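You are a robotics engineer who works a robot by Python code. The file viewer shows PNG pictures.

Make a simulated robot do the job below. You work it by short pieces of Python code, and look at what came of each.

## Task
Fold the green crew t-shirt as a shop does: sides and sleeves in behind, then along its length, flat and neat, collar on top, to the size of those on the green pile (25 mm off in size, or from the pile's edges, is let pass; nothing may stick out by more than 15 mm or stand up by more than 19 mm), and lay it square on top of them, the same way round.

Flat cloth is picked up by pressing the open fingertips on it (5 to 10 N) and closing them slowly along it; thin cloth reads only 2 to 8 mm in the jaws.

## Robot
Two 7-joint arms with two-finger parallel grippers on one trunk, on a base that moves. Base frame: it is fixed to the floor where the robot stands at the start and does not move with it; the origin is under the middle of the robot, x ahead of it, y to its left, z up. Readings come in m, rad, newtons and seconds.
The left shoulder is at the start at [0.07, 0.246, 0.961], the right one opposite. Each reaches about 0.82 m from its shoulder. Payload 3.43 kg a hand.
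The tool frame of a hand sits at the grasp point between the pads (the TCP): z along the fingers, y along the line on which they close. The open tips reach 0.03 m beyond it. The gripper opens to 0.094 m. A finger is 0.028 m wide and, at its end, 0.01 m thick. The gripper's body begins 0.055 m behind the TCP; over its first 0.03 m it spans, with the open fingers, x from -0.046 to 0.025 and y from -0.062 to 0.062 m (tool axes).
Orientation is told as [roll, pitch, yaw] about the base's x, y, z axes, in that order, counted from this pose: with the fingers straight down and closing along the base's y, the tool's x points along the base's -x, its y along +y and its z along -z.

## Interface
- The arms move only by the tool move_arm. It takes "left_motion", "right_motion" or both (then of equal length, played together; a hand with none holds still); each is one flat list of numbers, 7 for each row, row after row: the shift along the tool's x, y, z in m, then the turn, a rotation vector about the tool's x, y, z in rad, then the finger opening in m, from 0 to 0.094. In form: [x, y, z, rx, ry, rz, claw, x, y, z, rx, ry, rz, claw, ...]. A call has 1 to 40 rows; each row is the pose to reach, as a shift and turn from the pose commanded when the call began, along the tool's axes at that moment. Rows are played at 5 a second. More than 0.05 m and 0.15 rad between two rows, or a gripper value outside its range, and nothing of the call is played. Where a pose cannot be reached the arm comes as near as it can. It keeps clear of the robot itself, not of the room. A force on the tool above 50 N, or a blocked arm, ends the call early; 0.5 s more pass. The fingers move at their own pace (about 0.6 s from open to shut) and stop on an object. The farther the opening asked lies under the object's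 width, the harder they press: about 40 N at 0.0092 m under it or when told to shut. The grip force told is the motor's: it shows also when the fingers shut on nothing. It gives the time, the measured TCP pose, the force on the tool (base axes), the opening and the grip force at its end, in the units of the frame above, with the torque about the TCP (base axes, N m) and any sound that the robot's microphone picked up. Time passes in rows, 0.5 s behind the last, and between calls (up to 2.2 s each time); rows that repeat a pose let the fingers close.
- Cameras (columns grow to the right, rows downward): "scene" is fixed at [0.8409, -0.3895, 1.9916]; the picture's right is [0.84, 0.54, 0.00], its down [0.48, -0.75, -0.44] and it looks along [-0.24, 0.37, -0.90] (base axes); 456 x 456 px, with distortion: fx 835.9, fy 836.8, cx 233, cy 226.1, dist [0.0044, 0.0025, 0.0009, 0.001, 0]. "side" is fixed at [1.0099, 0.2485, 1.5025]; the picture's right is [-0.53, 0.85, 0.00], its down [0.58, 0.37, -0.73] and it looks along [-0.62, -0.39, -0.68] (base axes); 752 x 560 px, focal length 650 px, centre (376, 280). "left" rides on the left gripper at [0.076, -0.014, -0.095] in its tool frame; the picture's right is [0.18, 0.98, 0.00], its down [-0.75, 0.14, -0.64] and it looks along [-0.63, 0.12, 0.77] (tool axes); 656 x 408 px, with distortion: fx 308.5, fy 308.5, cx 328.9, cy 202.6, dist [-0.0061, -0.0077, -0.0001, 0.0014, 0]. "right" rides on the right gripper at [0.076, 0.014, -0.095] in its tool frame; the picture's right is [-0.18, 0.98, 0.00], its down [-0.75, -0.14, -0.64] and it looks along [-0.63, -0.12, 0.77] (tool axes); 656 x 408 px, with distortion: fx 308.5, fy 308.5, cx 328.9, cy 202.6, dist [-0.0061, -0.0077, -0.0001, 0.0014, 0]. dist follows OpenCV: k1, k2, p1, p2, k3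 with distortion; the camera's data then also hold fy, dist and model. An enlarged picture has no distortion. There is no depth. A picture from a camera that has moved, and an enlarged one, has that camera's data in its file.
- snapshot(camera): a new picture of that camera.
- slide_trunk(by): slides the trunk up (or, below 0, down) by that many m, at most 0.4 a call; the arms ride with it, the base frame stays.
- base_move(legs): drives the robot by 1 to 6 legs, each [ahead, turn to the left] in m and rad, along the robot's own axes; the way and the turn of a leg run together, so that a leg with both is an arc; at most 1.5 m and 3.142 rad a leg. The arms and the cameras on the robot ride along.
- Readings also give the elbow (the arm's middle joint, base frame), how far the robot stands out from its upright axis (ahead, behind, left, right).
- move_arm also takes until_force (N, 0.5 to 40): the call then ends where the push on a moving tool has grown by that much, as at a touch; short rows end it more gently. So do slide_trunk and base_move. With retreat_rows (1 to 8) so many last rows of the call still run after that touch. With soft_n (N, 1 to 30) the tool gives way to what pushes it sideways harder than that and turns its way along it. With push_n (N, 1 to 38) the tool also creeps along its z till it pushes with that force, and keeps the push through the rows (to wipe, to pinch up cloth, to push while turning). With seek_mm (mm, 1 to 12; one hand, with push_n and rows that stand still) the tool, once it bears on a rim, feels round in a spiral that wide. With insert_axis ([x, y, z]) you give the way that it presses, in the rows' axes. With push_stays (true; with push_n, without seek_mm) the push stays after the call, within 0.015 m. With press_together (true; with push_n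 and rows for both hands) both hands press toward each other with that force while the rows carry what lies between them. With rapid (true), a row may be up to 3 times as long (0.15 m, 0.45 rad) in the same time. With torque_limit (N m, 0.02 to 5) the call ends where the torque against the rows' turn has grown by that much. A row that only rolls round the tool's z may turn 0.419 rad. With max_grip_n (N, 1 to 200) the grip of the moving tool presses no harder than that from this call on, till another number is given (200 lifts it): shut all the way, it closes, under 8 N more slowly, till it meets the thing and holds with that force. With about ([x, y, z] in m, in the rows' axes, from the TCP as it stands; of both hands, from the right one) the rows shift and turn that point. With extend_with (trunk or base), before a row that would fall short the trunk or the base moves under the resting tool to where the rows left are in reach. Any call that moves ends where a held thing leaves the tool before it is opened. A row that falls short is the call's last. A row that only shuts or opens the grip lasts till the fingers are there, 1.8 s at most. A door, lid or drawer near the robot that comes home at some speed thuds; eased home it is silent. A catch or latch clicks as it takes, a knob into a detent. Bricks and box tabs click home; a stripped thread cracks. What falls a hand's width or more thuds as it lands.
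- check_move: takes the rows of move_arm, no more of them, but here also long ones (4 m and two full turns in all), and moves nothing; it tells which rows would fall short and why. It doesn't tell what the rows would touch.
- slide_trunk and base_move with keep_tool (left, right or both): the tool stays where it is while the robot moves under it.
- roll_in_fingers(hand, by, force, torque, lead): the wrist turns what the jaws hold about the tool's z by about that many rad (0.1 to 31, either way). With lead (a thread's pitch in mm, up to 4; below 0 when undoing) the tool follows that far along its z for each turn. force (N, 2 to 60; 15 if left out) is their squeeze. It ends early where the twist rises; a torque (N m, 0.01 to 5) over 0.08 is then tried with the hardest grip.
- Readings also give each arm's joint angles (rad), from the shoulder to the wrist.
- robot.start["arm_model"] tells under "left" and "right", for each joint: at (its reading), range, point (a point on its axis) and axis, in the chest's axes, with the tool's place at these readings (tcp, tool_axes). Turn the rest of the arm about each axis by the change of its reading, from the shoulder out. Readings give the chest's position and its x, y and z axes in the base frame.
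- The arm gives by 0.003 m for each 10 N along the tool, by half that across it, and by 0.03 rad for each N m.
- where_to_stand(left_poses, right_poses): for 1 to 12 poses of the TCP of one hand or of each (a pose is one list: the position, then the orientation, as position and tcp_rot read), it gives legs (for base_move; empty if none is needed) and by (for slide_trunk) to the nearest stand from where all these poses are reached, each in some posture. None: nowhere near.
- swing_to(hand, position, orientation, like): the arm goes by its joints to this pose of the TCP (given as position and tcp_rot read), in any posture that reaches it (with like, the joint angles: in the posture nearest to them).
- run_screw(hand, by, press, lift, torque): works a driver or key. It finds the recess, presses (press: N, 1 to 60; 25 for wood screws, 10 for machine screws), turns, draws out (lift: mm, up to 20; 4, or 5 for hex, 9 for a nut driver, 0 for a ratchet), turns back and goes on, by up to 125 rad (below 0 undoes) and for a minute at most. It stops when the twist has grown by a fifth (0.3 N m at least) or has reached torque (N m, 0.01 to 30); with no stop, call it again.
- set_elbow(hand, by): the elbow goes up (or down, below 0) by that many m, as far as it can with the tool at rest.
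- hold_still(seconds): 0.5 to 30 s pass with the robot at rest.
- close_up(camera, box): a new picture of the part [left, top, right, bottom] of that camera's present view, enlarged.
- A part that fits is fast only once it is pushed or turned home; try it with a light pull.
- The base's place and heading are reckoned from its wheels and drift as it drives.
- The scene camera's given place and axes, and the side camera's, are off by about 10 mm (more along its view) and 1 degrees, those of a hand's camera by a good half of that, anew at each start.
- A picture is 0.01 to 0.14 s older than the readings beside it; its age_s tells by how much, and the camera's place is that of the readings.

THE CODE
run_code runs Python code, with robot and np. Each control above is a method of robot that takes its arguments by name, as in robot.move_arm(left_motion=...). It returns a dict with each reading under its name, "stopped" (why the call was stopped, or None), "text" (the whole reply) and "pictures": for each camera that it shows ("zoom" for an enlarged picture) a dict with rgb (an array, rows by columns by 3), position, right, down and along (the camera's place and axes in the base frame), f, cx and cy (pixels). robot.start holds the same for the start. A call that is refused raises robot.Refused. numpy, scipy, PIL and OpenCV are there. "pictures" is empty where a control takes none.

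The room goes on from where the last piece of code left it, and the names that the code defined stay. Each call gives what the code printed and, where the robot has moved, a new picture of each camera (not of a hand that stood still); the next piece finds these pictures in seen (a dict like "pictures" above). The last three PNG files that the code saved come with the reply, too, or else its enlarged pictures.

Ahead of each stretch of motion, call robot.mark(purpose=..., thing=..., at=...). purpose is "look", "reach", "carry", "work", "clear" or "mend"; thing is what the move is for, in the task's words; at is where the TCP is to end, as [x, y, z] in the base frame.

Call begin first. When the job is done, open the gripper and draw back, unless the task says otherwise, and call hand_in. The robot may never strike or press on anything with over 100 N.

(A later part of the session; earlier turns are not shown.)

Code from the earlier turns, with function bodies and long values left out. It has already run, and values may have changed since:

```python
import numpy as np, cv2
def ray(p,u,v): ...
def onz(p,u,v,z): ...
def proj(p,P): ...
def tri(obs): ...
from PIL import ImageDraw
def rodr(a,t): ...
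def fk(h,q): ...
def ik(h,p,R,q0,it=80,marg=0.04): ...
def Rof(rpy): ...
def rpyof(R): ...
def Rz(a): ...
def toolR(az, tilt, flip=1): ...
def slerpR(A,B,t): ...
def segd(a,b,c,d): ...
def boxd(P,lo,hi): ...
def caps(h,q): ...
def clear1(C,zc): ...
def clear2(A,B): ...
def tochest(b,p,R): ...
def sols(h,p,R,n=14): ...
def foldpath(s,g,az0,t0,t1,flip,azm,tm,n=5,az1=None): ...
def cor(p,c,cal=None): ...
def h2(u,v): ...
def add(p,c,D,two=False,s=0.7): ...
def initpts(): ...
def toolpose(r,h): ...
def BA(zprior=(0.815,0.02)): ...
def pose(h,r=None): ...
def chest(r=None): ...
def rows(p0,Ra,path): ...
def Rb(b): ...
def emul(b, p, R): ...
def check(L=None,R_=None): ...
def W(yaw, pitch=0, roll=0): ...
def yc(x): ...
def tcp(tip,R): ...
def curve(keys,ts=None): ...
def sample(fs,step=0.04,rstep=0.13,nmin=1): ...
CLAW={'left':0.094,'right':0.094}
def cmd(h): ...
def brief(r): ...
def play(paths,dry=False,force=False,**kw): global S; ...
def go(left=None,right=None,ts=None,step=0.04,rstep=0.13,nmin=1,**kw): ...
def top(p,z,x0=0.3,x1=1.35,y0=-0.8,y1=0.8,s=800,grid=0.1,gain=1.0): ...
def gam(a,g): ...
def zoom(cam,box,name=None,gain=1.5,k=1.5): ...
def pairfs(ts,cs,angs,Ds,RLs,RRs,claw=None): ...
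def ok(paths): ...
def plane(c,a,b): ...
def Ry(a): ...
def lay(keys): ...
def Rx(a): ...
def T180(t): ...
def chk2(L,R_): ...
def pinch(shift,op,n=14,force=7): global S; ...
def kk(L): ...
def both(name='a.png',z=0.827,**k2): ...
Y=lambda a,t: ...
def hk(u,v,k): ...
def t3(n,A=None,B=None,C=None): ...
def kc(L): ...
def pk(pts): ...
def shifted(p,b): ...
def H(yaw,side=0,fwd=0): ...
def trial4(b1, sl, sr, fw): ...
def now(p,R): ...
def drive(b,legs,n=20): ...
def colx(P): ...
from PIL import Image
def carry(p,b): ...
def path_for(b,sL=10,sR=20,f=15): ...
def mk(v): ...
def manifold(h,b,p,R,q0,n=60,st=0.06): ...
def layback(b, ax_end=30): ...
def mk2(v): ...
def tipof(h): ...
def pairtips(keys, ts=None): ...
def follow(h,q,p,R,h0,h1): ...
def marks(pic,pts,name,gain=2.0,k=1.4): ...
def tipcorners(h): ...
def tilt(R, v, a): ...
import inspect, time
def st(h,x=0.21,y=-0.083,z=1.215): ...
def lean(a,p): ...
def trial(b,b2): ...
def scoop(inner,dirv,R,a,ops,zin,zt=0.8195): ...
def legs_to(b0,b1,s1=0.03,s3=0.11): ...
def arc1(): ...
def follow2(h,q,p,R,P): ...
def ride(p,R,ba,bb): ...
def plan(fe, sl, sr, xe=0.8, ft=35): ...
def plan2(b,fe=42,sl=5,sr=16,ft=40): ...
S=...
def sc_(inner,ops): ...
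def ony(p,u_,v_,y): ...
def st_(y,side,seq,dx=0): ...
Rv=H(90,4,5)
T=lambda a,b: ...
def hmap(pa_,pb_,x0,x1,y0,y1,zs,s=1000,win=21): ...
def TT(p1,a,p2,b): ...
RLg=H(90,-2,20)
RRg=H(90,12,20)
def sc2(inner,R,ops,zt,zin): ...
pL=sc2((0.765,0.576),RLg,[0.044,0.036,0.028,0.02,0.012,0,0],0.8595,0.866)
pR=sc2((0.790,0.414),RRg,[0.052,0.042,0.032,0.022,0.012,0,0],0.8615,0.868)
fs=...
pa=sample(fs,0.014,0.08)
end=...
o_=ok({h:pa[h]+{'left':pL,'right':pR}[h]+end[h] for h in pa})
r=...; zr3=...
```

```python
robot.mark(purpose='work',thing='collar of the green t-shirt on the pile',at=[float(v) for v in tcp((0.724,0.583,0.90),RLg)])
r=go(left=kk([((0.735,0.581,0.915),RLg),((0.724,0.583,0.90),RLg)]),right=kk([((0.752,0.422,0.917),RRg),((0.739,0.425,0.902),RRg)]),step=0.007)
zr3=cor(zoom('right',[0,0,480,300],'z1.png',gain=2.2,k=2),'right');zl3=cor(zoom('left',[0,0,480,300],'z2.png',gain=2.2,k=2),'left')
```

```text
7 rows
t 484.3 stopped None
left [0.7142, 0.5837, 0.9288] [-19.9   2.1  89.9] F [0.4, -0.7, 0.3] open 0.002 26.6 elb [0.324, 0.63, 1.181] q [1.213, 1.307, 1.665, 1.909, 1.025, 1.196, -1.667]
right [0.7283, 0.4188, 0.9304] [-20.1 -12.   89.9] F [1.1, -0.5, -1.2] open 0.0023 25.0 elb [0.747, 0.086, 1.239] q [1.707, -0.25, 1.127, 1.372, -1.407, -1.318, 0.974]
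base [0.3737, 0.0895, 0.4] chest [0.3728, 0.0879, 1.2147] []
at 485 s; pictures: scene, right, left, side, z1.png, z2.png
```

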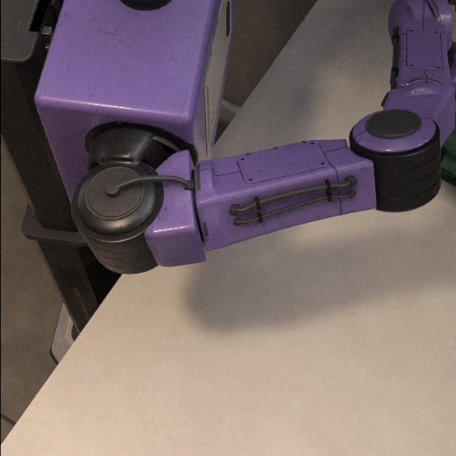

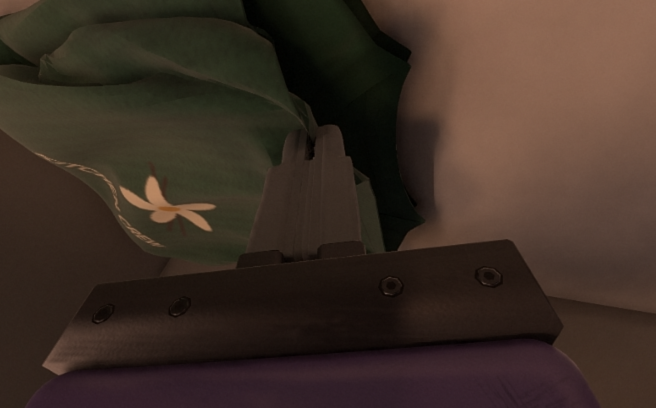

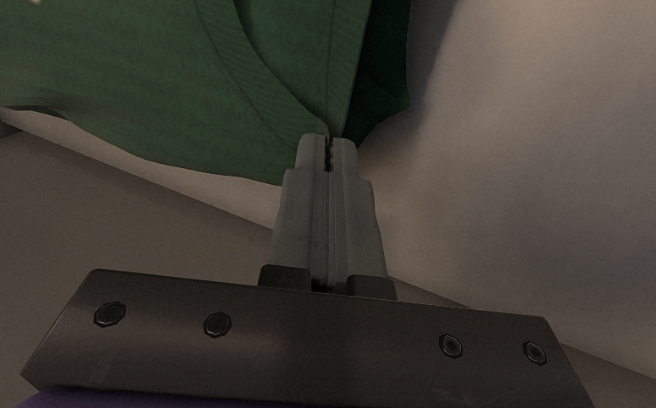

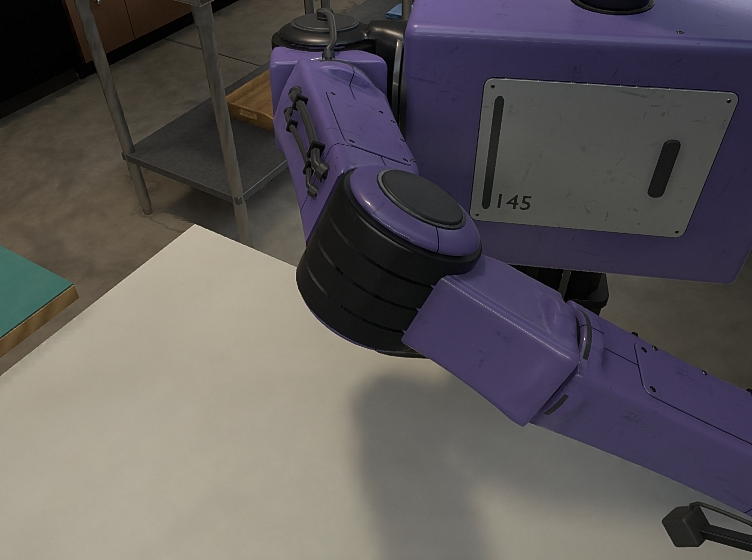

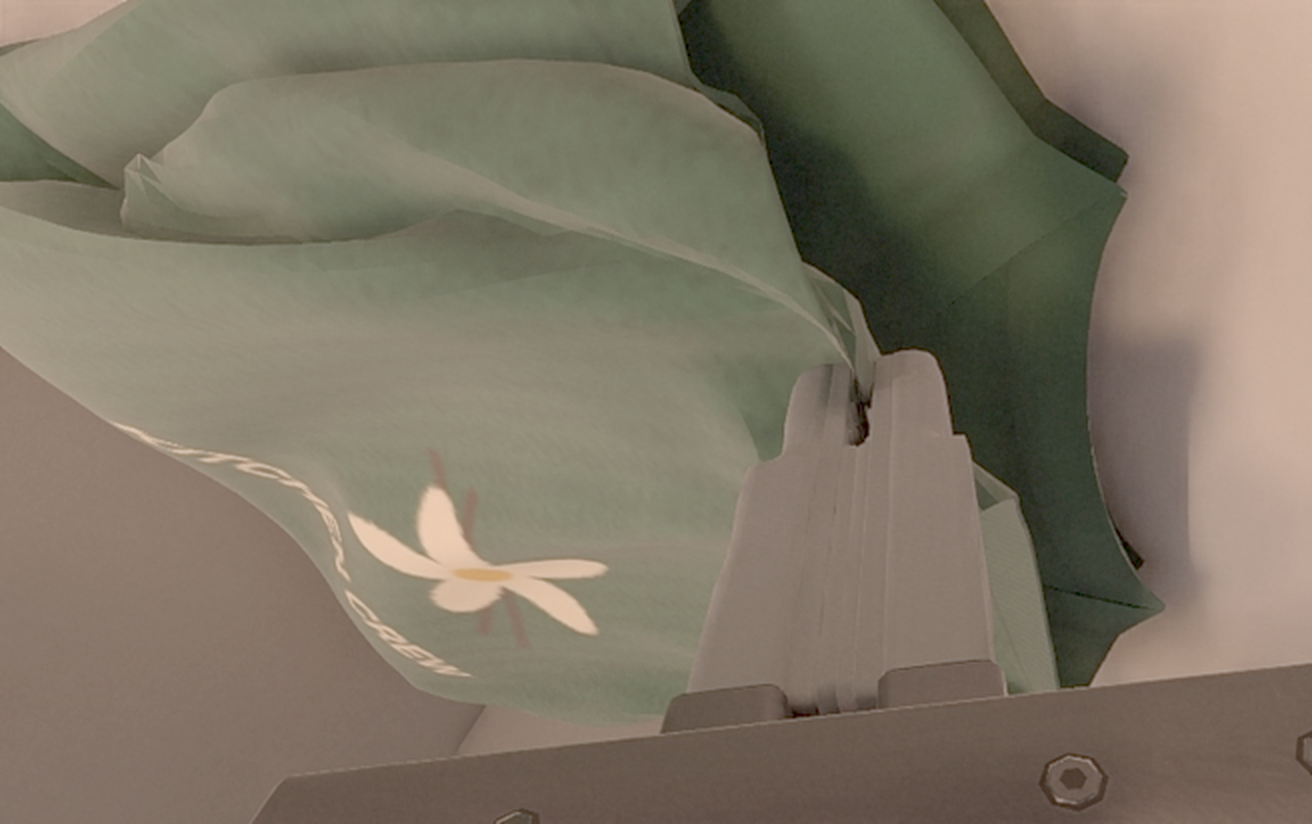

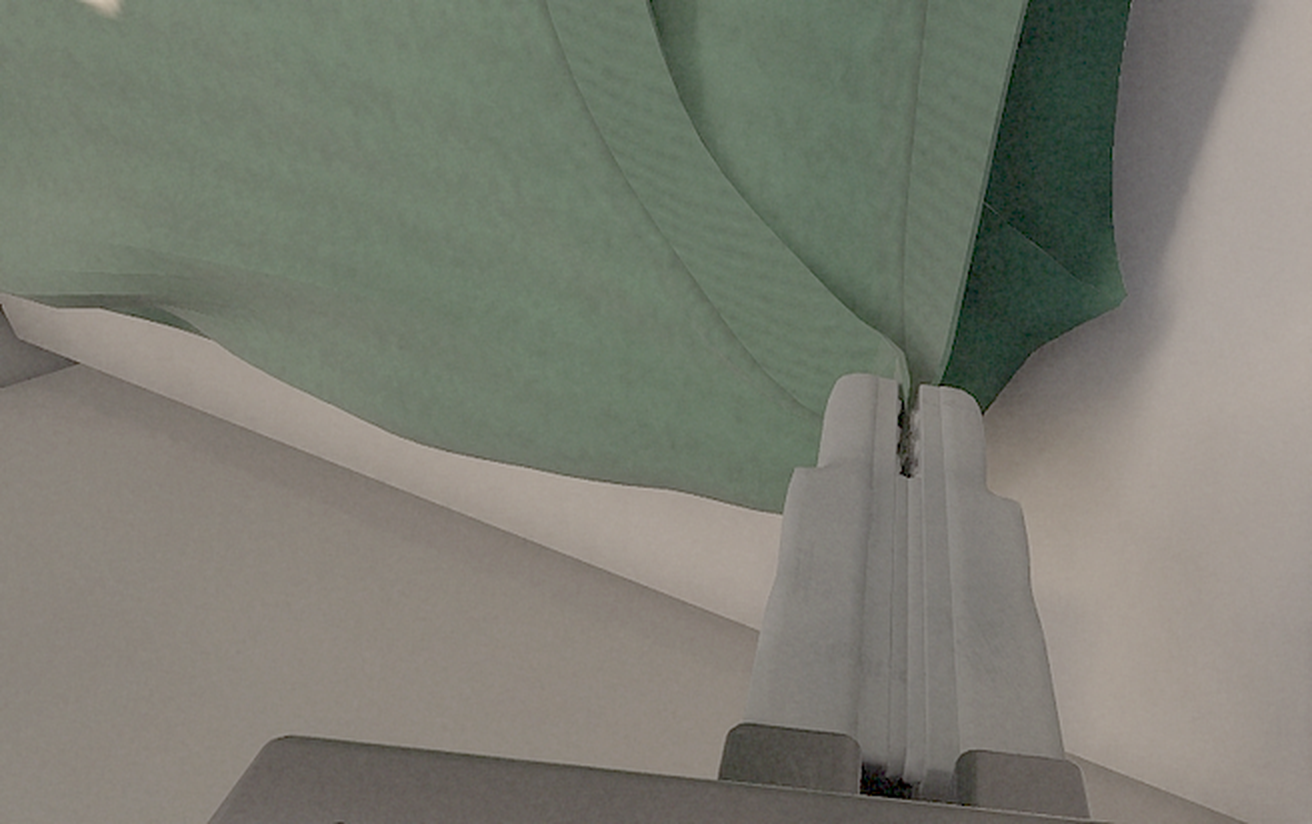

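```python
for nm,px,z in[('flower',(482,575),0.892),('W',(470,676),0.899),('K',(118,425),0.895),('notch',(130,185),0.885),('shoulder',(762,130),0.89),('edge',(230,85),0.888),('edge2',(560,60),0.89),('hem',(690,75),0.878),('low edge',(60,45),0.87)]:
    print(nm,np.round(onz(zr3,*hk(*px,2),z),3),np.round(onz(zr3,*hk(*px,2),z+0.01),3))
A=top(zr3,0.888,x0=0.68,x1=1.12,y0=0.30,y1=0.68,s=2000,grid=0.02,gain=2.0)
B=top(zl3,0.888,x0=0.68,x1=1.12,y0=0.30,y1=0.68,s=2000,grid=0.02,gain=2.0)
I=Image.new('RGB',(A.width*2,A.height));I.paste(A,(0,0));I.paste(B,(A.width,0));I.save('a.png')
print(S['text'])
```

```text
flower [0.925 0.51  0.892] [0.902 0.493 0.902]
W [0.999 0.592 0.899] [0.967 0.565 0.909]
K [1.029 0.439 0.895] [0.995 0.428 0.905]
notch [0.917 0.369 0.885] [0.896 0.365 0.895]
shoulder [0.748 0.371 0.89 ] [0.741 0.366 0.9  ]
edge [0.854 0.353 0.888] [0.838 0.35  0.898]
edge2 [0.777 0.357 0.89 ] [0.768 0.354 0.9  ]
hem [0.765 0.366 0.878] [0.757 0.363 0.888]
low edge [0.925 0.344 0.87 ] [0.905 0.343 0.88 ]
time: 484.3
left_position: [0.7142, 0.5837, 0.9288]
left_tcp_rot: [-0.347, 0.037, 1.569]
left_force: [0.4, -0.7, 0.3]
left_moment: [0.08, 0.04, 0.07]
left_opening: 0.002
left_finger_force: 26.6
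left_joint angles: [1.213, 1.307, 1.665, 1.909, 1.025, 1.196, -1.667]
left_elbow: [0.324, 0.63, 1.181]
right_position: [0.7283, 0.4188, 0.9304]
right_tcp_rot: [-0.351, -0.209, 1.569]
right_force: [1.1, -0.5, -1.2]
right_moment: [0.12, 0.04, 0.07]
right_opening: 0.0023
right_finger_force: 25.0
right_joint angles: [1.707, -0.25, 1.127, 1.372, -1.407, -1.318, 0.974]
right_elbow: [0.747, 0.086, 1.239]
left joints allow a turn about the tool's z of: [1.396, -4.712]
right joints allow a turn about the tool's z of: [2.094, -3.84]
trunk travel left (down, up): [-0.796, 0.044]
robot x, y, heading: [0.3737, 0.0895, 0.4]
stands out: [0.54, 0.27, 0.58, 0.31]
chest position: [0.3728, 0.0879, 1.2147]
chest axes: [[0.9196, 0.3929, -0.0002], [-0.3929, 0.9196, -0.0002], [0.0001, 0.0003, 1.0]]
stops so far: 1
at 485 s; pictures: a.png
```

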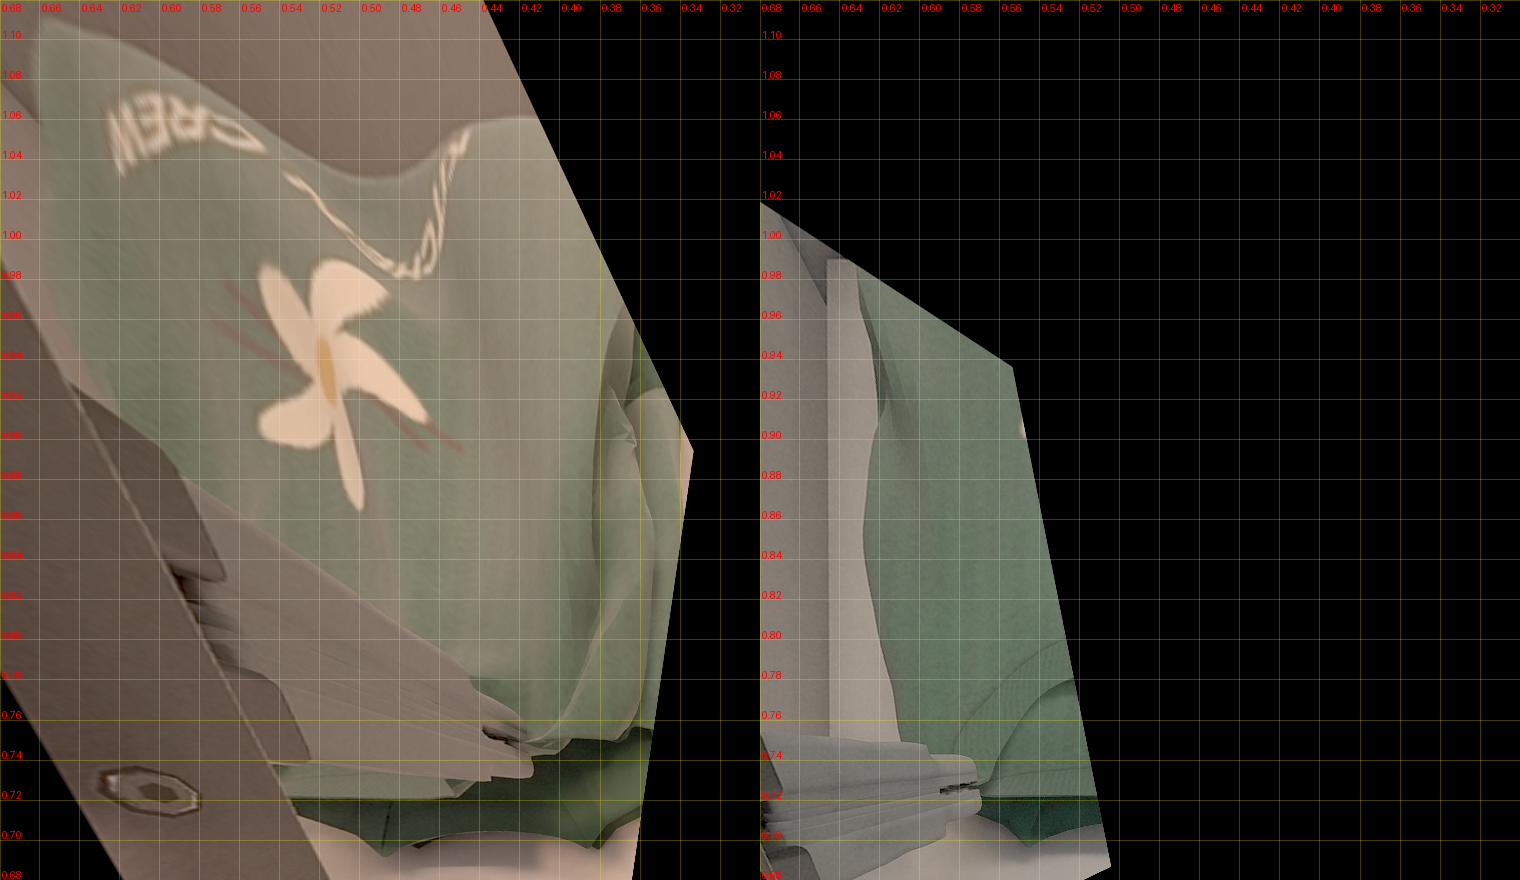

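```python
seq=[(0.7255,0.887,0.0,20),(0.7255,0.873,0.0,20),(0.726,0.873,0.014,17),(0.725,0.873,0.026,11),(0.719,0.872,0.034,5),(0.709,0.871,0.038,0),(0.698,0.871,0.038,0),(0.688,0.876,0.04,0),(0.682,0.895,0.045,3),(0.682,0.925,0.05,6)]
pa={'left':st_(0.583,-2,seq),'right':st_(0.424,12,[(a,b+0.002,c,e) for a,b,c,e in seq],dx=0.015)}
robot.mark(purpose='work',thing='collar of the green t-shirt on the pile',at=[float(v) for v in pa['left'][-1][0]])
r=play(pa,max_grip_n=200)
if r and not r['stopped']:
    PD={c:cor(robot.snapshot(camera=c)['pictures'][c],c) for c in('left','right')}
    zr4=cor(zoom('right',[0,0,380,300],'z2.png',gain=2.2,k=2),'right')
    robot.mark(purpose='look',thing='folded green t-shirt on the pile',at=[float(v) for v in tcp((0.85,0.33,1.16),Rv)])
    r=go(right=kc([((0.75,0.375,1.05),H(90,8,6),0.094),((0.85,0.33,1.16),Rv,0.094)]),step=0.04)
    V2=cor(zoom('right',[130,0,530,270],'z1.png',gain=2.0,k=2),'right')
    top(V2,0.88,x0=0.66,x1=1.12,y0=0.30,y1=0.68,s=2400,grid=0.02,gain=2.0).save('a.png')
```

```text
10 rows
t 487.4 stopped None
left [0.6543, 0.5838, 0.9527] [-5.9  2.1 89.9] F [0.8, -2.1, -0.1] open 0.0496 0.2 elb [0.305, 0.63, 1.194] q [1.335, 1.384, 1.621, 1.99, 1.009, 1.569, -1.827]
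right [0.6686, 0.4172, 0.9539] [ -5.8 -12.1  90.2] F [-0.4, 0.2, -0.2] open 0.0496 0.1 elb [0.754, 0.076, 1.243] q [1.719, -0.202, 1.241, 1.452, -1.216, -1.288, 0.876]
base [0.3737, 0.0895, 0.4] chest [0.3733, 0.0881, 1.2118] []
9 rows
t 490.6 stopped None
left [0.6543, 0.5837, 0.9529] [-5.9  2.  89.9] F [0.5, -0.7, 0.2] open 0.0496 0.0 elb [0.306, 0.63, 1.196] q [1.332, 1.382, 1.62, 1.988, 1.007, 1.56, -1.822]
right [0.847, 0.3281, 1.1898] [-4.8 -4.  90.3] F [1.0, -0.8, -0.2] open 0.0934 0.0 elb [0.78, -0.015, 1.336] q [2.014, 0.129, 1.449, 1.23, -0.59, -1.929, 0.546]
base [0.3737, 0.0895, 0.4] chest [0.3727, 0.0879, 1.2147] []
at 491 s; pictures: scene, right, left, side, z2.png, z1.png, a.png
```

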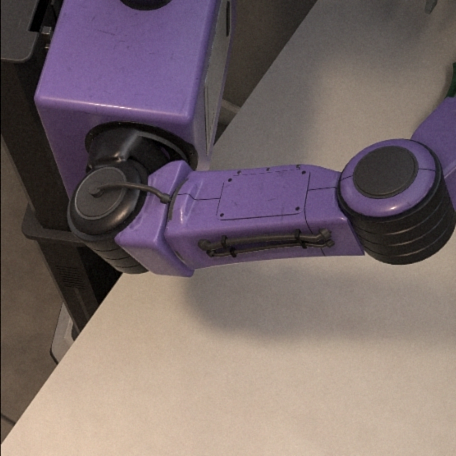

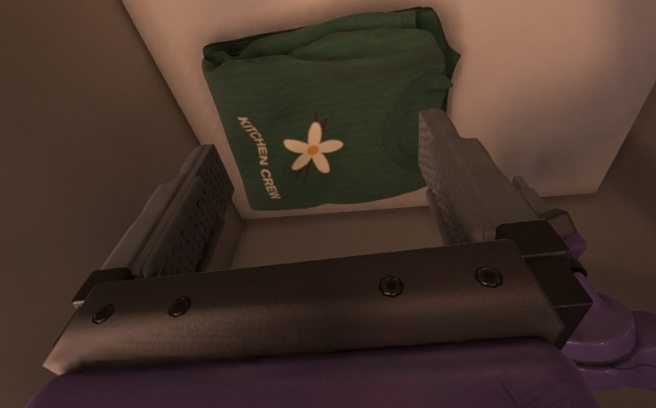

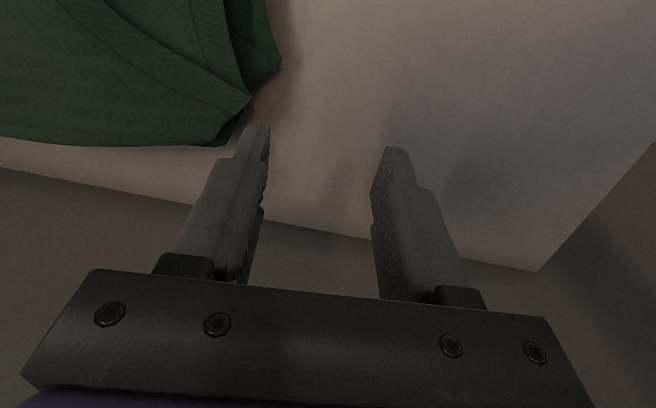

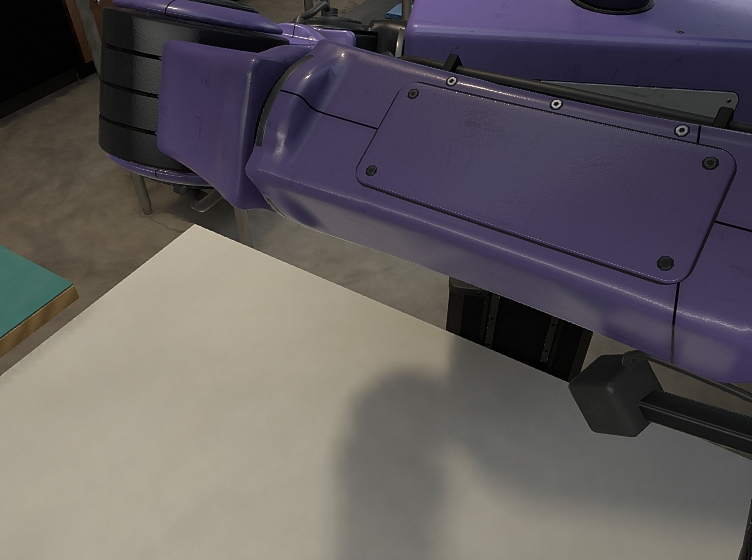

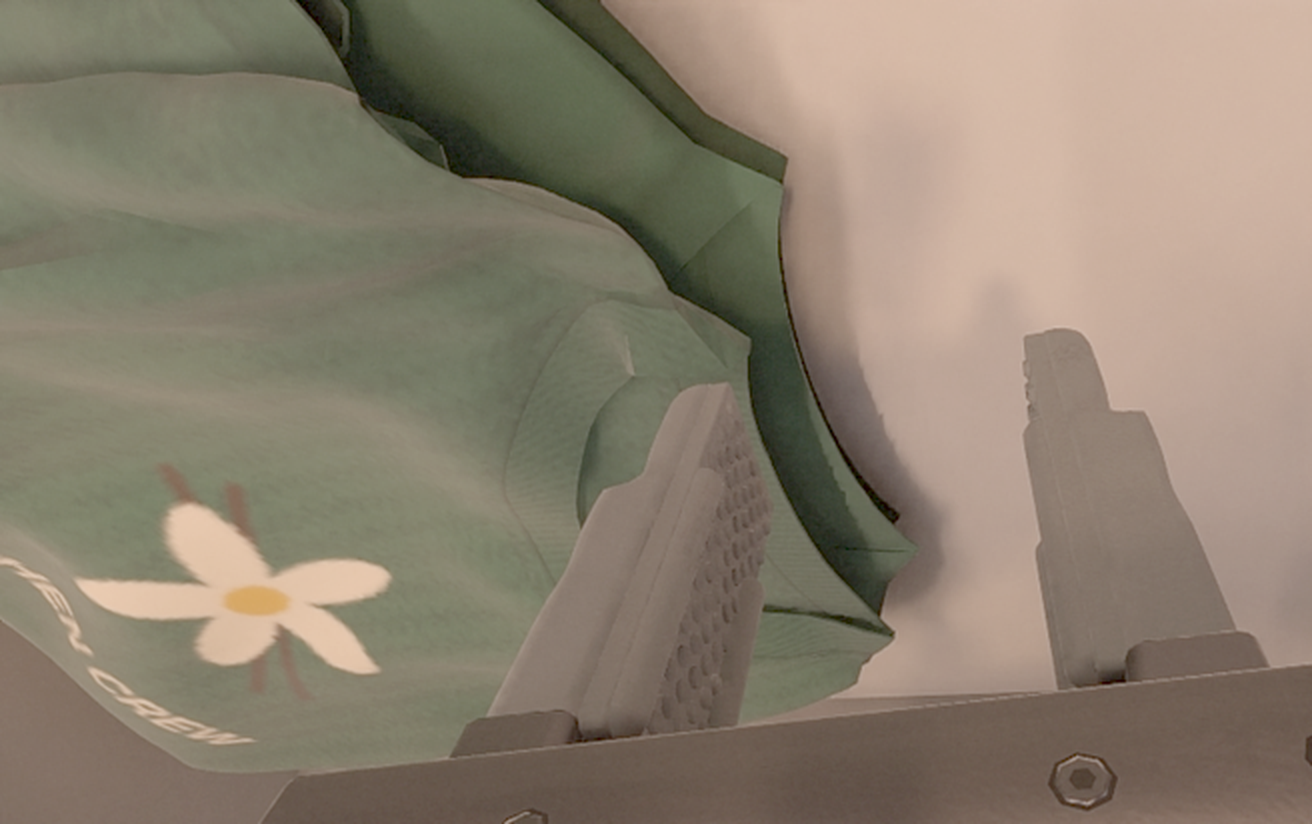

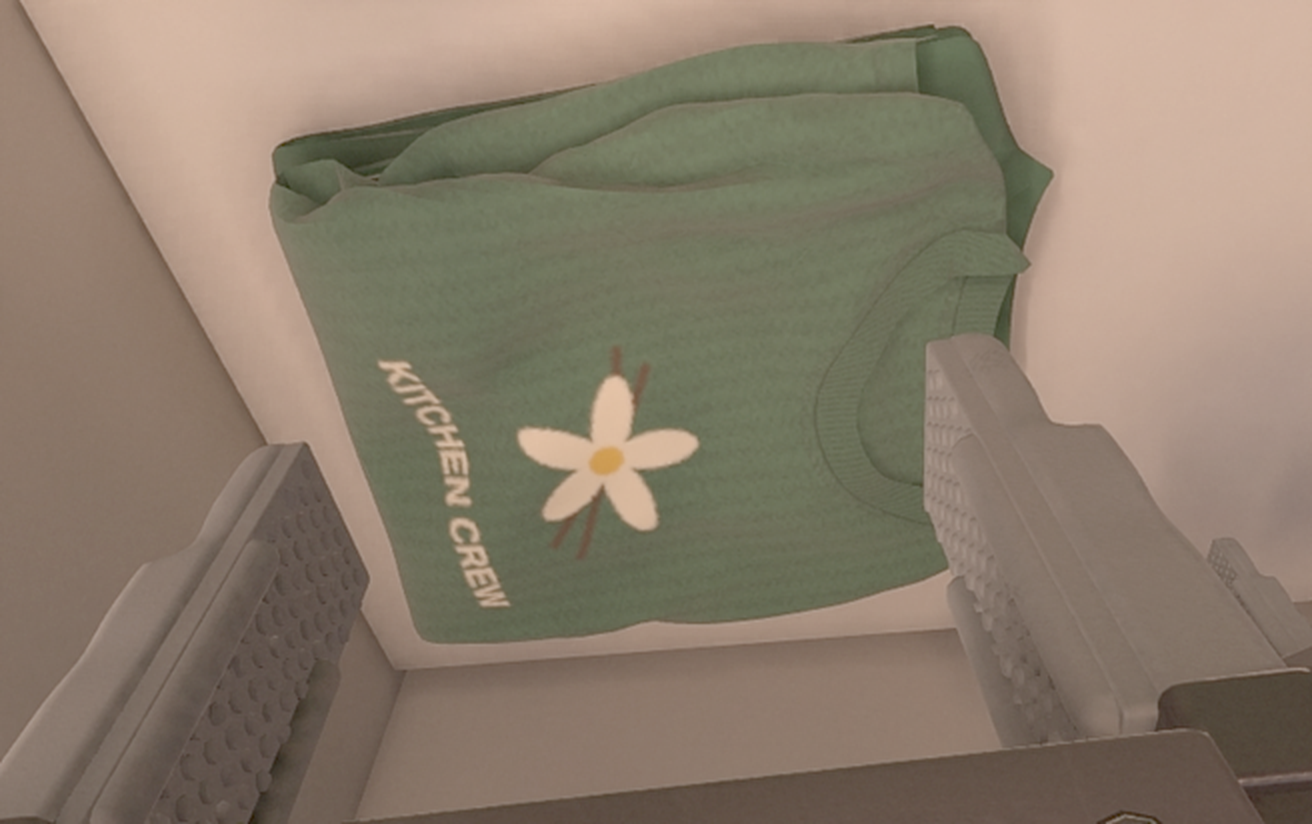

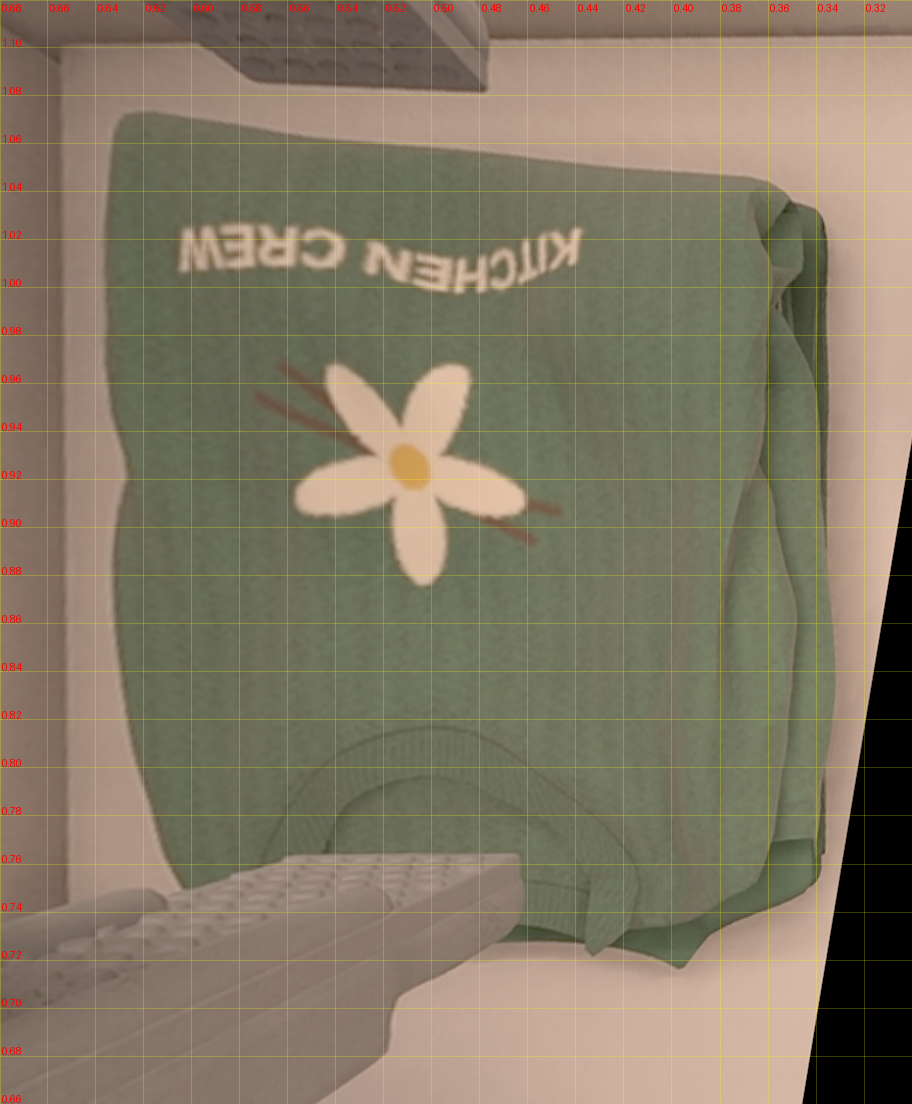

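```python
for nm,a,b in[('flower',(256,600),(606,460)),('petal near',(390,578),(698,442)),('petal left',(380,671),(652,528)),('petal far',(77,582),(518,434)),('petal right',(186,503),(615,376)),('petal farleft',(205,660),(545,518)),('stick',(163,466),(615,348)),('stick2',(305,696),(581,558)),('W',(253,742),(508,606)),('pile tip R',(782,185),(1053,174)),('tip R',(750,342),(1031,264)),('base R',(670,291),(1006,234)),('shoulder R',(357,97),(965,105)),('rib',(633,375),(963,275))]:
    print(nm,TT(zr4,a,V2,b))
print('L tip',tri([(zr4,*hk(893,634,2)),(PD['left'],252,96)]),'pile L tip',tri([(zr4,*hk(917,549,2)),(PD['left'],283,64)]))
zoom('right',[190,10,330,110],'z1.png',gain=2.0,k=2);zoom('right',[320,0,470,110],'z2.png',gain=2.0,k=2)
```

```text
flower ([0.924, 0.506, 0.8846], [0.0004, 0.0004])
petal near ([0.8761, 0.5082, 0.8758], [0.0015, 0.0015])
petal left ([0.9074, 0.5505, 0.8882], [0.0007, 0.0007])
petal far ([0.9621, 0.4789, 0.8938], [0.0002, 0.0002])
petal right ([0.9105, 0.462, 0.8792], [0.0003, 0.0003])
petal farleft ([0.9621, 0.5296, 0.8949], [0.0013, 0.0013])
stick ([0.9082, 0.4495, 0.8755], [0.0003, 0.0003])
stick2 ([0.9502, 0.5628, 0.892], [0.0004, 0.0004])
W ([0.9996, 0.5901, 0.8976], [0.0003, 0.0003])
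pile tip R ([0.7054, 0.4131, 0.838], [0.0004, 0.0004])
tip R ([0.7178, 0.4396, 0.8648], [0.0006, 0.0006])
base R ([0.7305, 0.4219, 0.8678], [0.0017, 0.0017])
shoulder R ([0.7539, 0.3611, 0.893], [0.0004, 0.0004])
rib ([0.7479, 0.4378, 0.8732], [0.0007, 0.0007])
L tip (array([0.70917794, 0.57567584, 0.86672439]), [0.0011, 0.0011]) pile L tip (array([0.69853366, 0.56180836, 0.83730515]), [0.0017, 0.0017])
at 491 s; pictures: z1.png, z2.png
```

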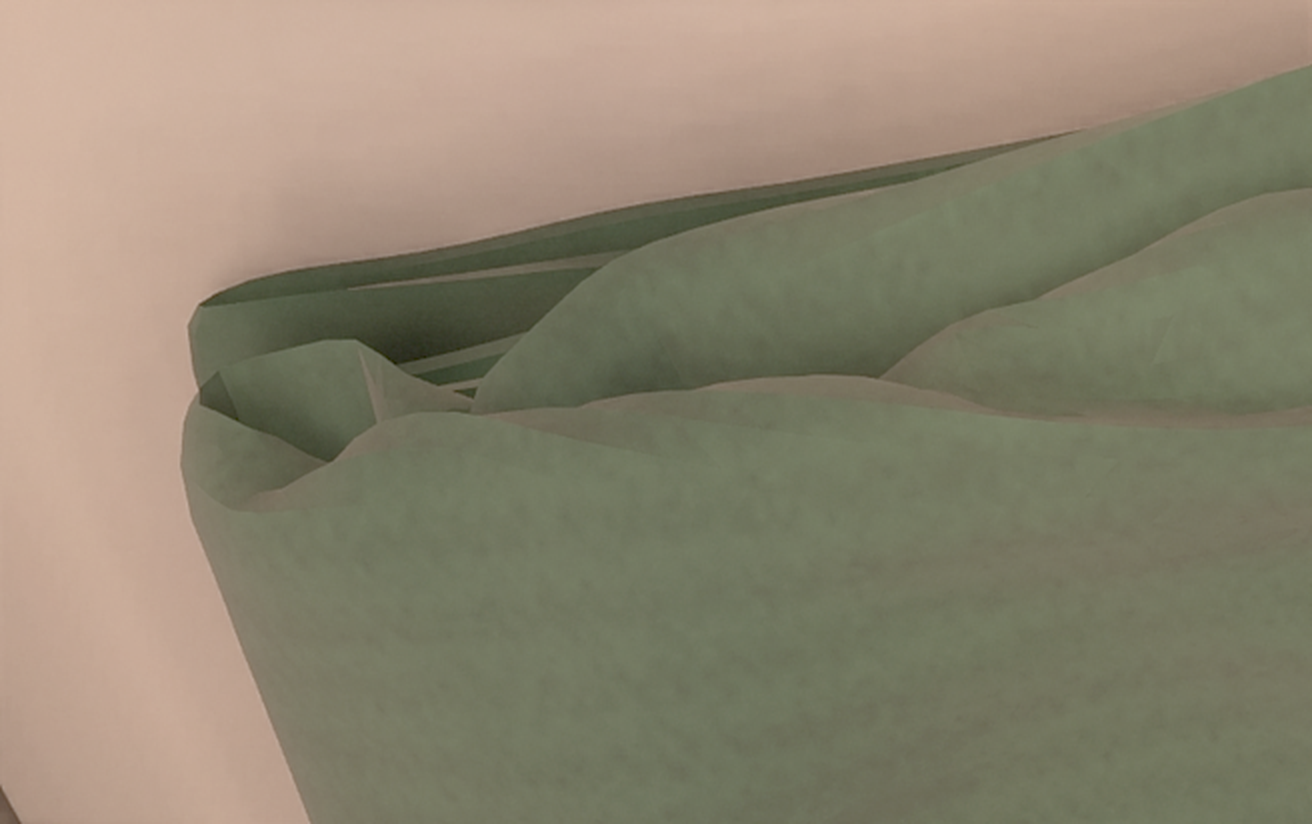

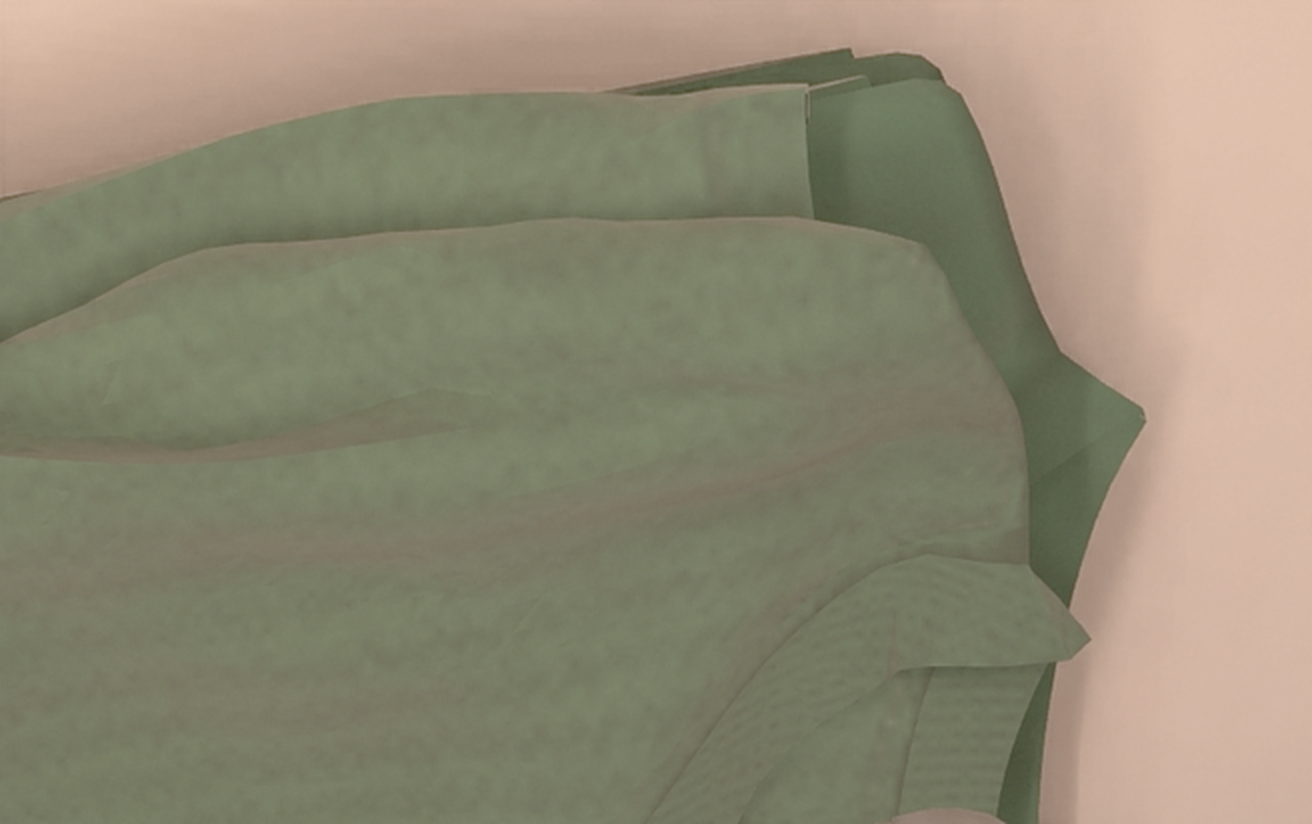

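```python
def tiles(cam,boxes,n=2):
    out=[]
    for b in boxes:
        ps=[robot.close_up(camera=cam,box=b)['pictures']['zoom'] for _ in range(n)]
        p=cor(ps[0],cam);p['rgb']=np.mean([q['rgb'].astype(np.float32) for q in ps],0);out.append(p)
    return out
def cover(cam,x0=0.69,x1=1.09,y0=0.32,y1=0.66,w=150):
    p=cor(robot.snapshot(camera=cam)['pictures'][cam],cam)
    G=np.array([[x,y,z] for x in np.linspace(x0,x1,9) for y in np.linspace(y0,y1,9) for z in(0.86,0.91)]);U_,V_=proj(p,G)
    m=(U_>-100)&(V_>-100)&(V_<290);u0,u1,v0,v1=max(0,U_[m].min()),min(656,U_[m].max()),max(0,V_[m].min()),min(280,V_[m].max())
    h=w*412/656;nu=int(np.ceil((u1-u0)/w));nv=int(np.ceil((v1-v0)/h))
    return [[int(a),int(b),int(a)+w,int(b+h)] for a in np.linspace(u0,max(u0,u1-w),nu) for b in np.linspace(v0,max(v0,v1-h),nv)]
def sample_tiles(TL,G):
    acc=np.zeros(G.shape[:2],np.float32);wt=np.zeros_like(acc)
    for p in TL:
        u_,v_=proj(p,G);Hh,Ww=p['rgb'].shape[:2];m=((u_>1)&(u_<Ww-2)&(v_>1)&(v_<Hh-2)).astype(np.float32)
        if 'g' not in p:
            c=p['rgb'].astype(np.float32);g=np.log(c[...,1]+c[...,0]*0.5+c[...,2]*0.5+8);mk=((c[...,1]>c[...,0]*0.98)|(c.sum(-1)>330)).astype(np.float32)
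            p['g']=cv2.GaussianBlur(g,(0,0),1.0)-cv2.GaussianBlur(g,(0,0),9)
        acc+=m*cv2.remap(p['g'],u_.astype(np.float32),v_.astype(np.float32),cv2.INTER_LINEAR);wt+=m
    return acc/np.maximum(wt,1e-6),wt>0
def hmap(TA,TB,x0=0.69,x1=1.09,y0=0.32,y1=0.66,s=1250,sig=9,zs=np.arange(0.85,0.921,0.001)):
    X=x1-(np.arange(int((x1-x0)*s))+.5)/s;Y=y1-(np.arange(int((y1-y0)*s))+.5)/s;XX,YY=np.meshgrid(X,Y,indexing='ij');C=[]
    f=lambda q:cv2.GaussianBlur(q,(0,0),sig)
    for z in zs:
        G=np.stack([XX,YY,np.full_like(XX,z)],-1);a,ma=sample_tiles(TA,G);b,mb=sample_tiles(TB,G)
        a=a/(np.sqrt(cv2.GaussianBlur(a*a,(0,0),4))+0.003);b=b/(np.sqrt(cv2.GaussianBlur(b*b,(0,0),4))+0.003)
        C.append(np.where(ma&mb,f(a*b)/np.sqrt(f(a*a)*f(b*b)+1e-9),-1))
    C=np.array(C);return zs[C.argmax(0)],C.max(0),X,Y
def showh(Hm,name,th=0.3):
    Zm,Q,X,Y=Hm;im=cv2.applyColorMap(np.clip((Zm-0.86)/0.05*255,0,255).astype(np.uint8),cv2.COLORMAP_JET)[...,::-1].copy();im[Q<th]=60
    I=Image.fromarray(im).resize((im.shape[1]*2,im.shape[0]*2),Image.NEAREST);dd=ImageDraw.Draw(I)
    for i in range(12,len(X),25):
        dd.text((0,i*2-5),f'{X[i]:.2f}',fill=(255,255,255))
        for j in range(12,len(Y),25):
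            if i==12: dd.text((j*2-10,0),f'{Y[j]:.2f}',fill=(255,255,255))
            if Q[i,j]>th: dd.text((j*2-6,i*2-5),f'{(Zm[i,j]-0.862)*1000:.0f}',fill=(0,0,0))
    I.save(name)
t0=time.time();bx=cover('right');print(len(bx));TA=tiles('right',bx);print(time.time()-t0)
robot.mark(purpose='reach',thing='fold of the green t-shirt on the pile',at=[float(v) for v in tcp((0.93,0.335,1.12),H(90,6,8))])
r=go(right=kc([((0.93,0.335,1.12),H(90,6,8),0.094)]),step=0.035)
bx=cover('right');print(len(bx));TB=tiles('right',bx)
Hm=hmap(TA,TB);showh(Hm,'h.png');print(time.time()-t0)
```

```text
9
5.368062973022461
3 rows
t 491.8 stopped None
left [0.6541, 0.5836, 0.9527] [-5.9  2.  89.9] F [-0.1, -1.3, 0.2] open 0.0496 0.2 elb [0.306, 0.63, 1.197] q [1.328, 1.381, 1.618, 1.986, 1.007, 1.557, -1.82]
right [0.9244, 0.3324, 1.1496] [-7.8 -5.9 90.1] F [0.7, -0.8, -1.6] open 0.0934 0.1 elb [0.7899, -0.003, 1.301] q [1.88, 0.103, 1.445, 1.03, -0.785, -1.838, 0.335]
base [0.3737, 0.0894, 0.4] chest [0.3726, 0.0878, 1.2158] []
12
19.08250856399536
at 492 s; pictures: scene, right, side, h.png
```

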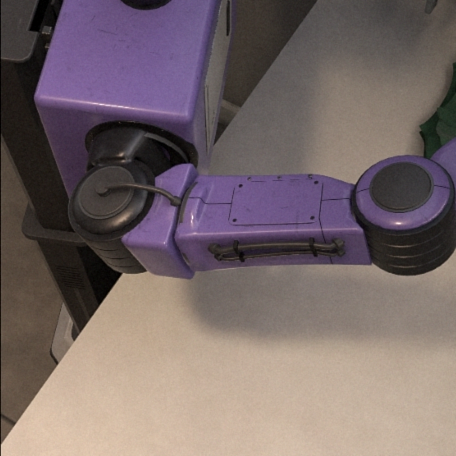

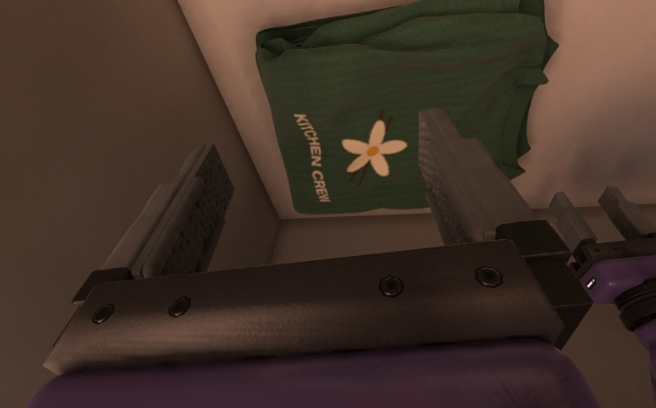

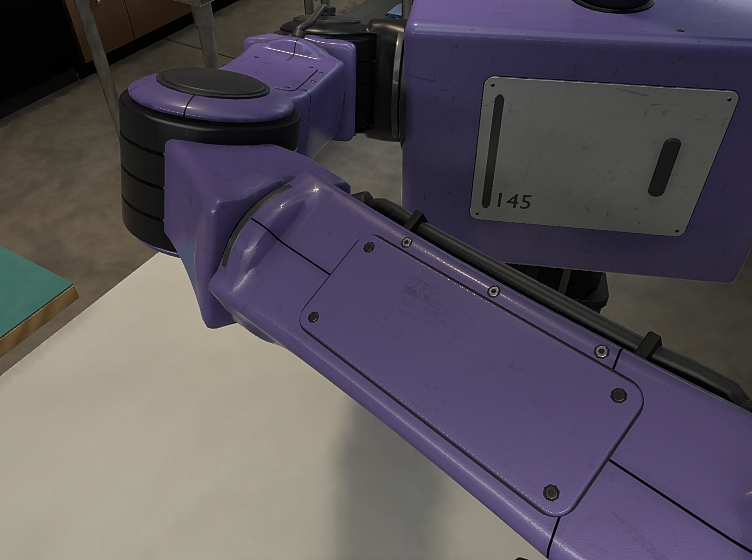

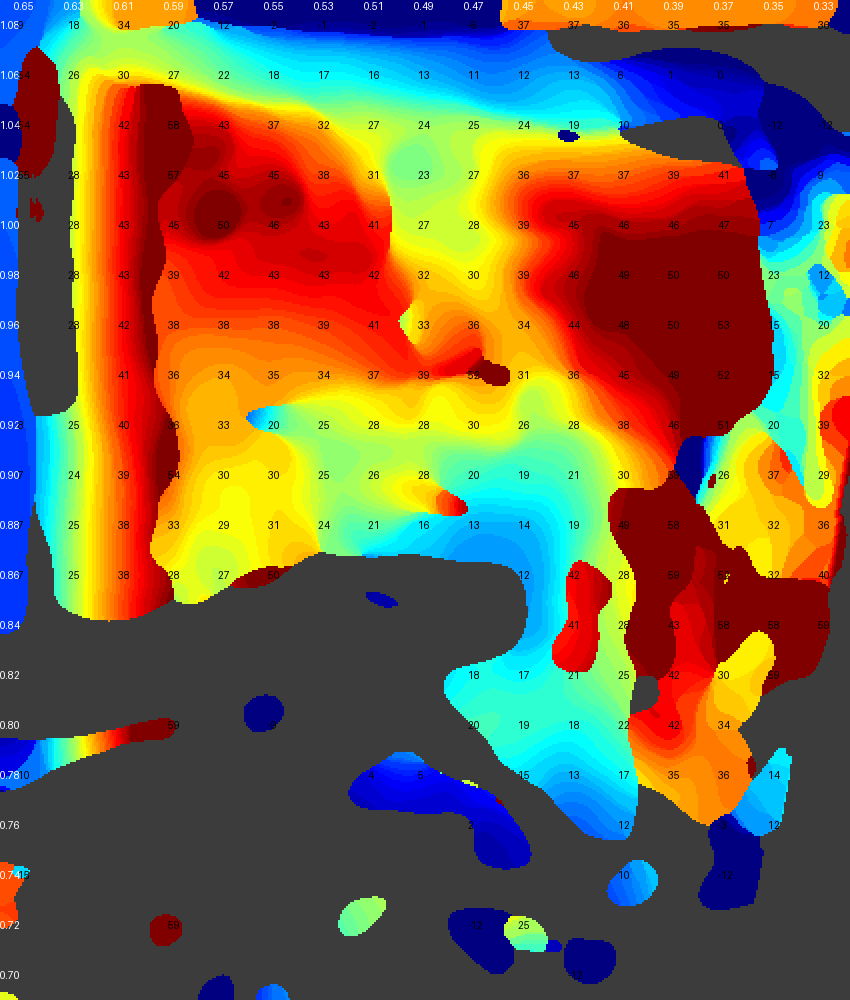

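```python
Rp=H(90,28,22)
hov=np.array([0.985,0.392,0.935])
robot.mark(purpose='reach',thing='right far corner of the green t-shirt on the pile',at=[float(v) for v in tcp(hov,Rp)])
print(ok({'right':kc([(hov,Rp,0.012),(hov-[0,0,0.06],Rp,0.012),((1.025,0.39,0.875),Rp,0.012)])}))
r=go(right=kc([((0.965,0.365,1.02),H(90,18,16),0.04),(hov,Rp,0.012)]),step=0.035)
if r:
    za=cor(zoom('right',[130,0,530,250],'z1.png',gain=2.2,k=2),'right')
```

```text
(True, 'every row is in reach')
7 rows
t 493.8 stopped None
left [0.6543, 0.5837, 0.9528] [-5.9  2.  89.9] F [0.3, -1.5, 0.5] open 0.0496 0.1 elb [0.306, 0.63, 1.198] q [1.328, 1.381, 1.618, 1.986, 1.005, 1.555, -1.82]
right [0.9728, 0.3791, 0.9596] [-21.9 -28.   90.1] F [-0.4, 0.4, -0.8] open 0.0125 0.1 elb [0.808, -0.014, 1.203] q [1.553, 0.161, 1.279, 1.136, -1.62, -0.92, 0.346]
base [0.3737, 0.0894, 0.4] chest [0.3727, 0.0879, 1.2164] []
at 494 s; pictures: scene, right, side, z1.png
```

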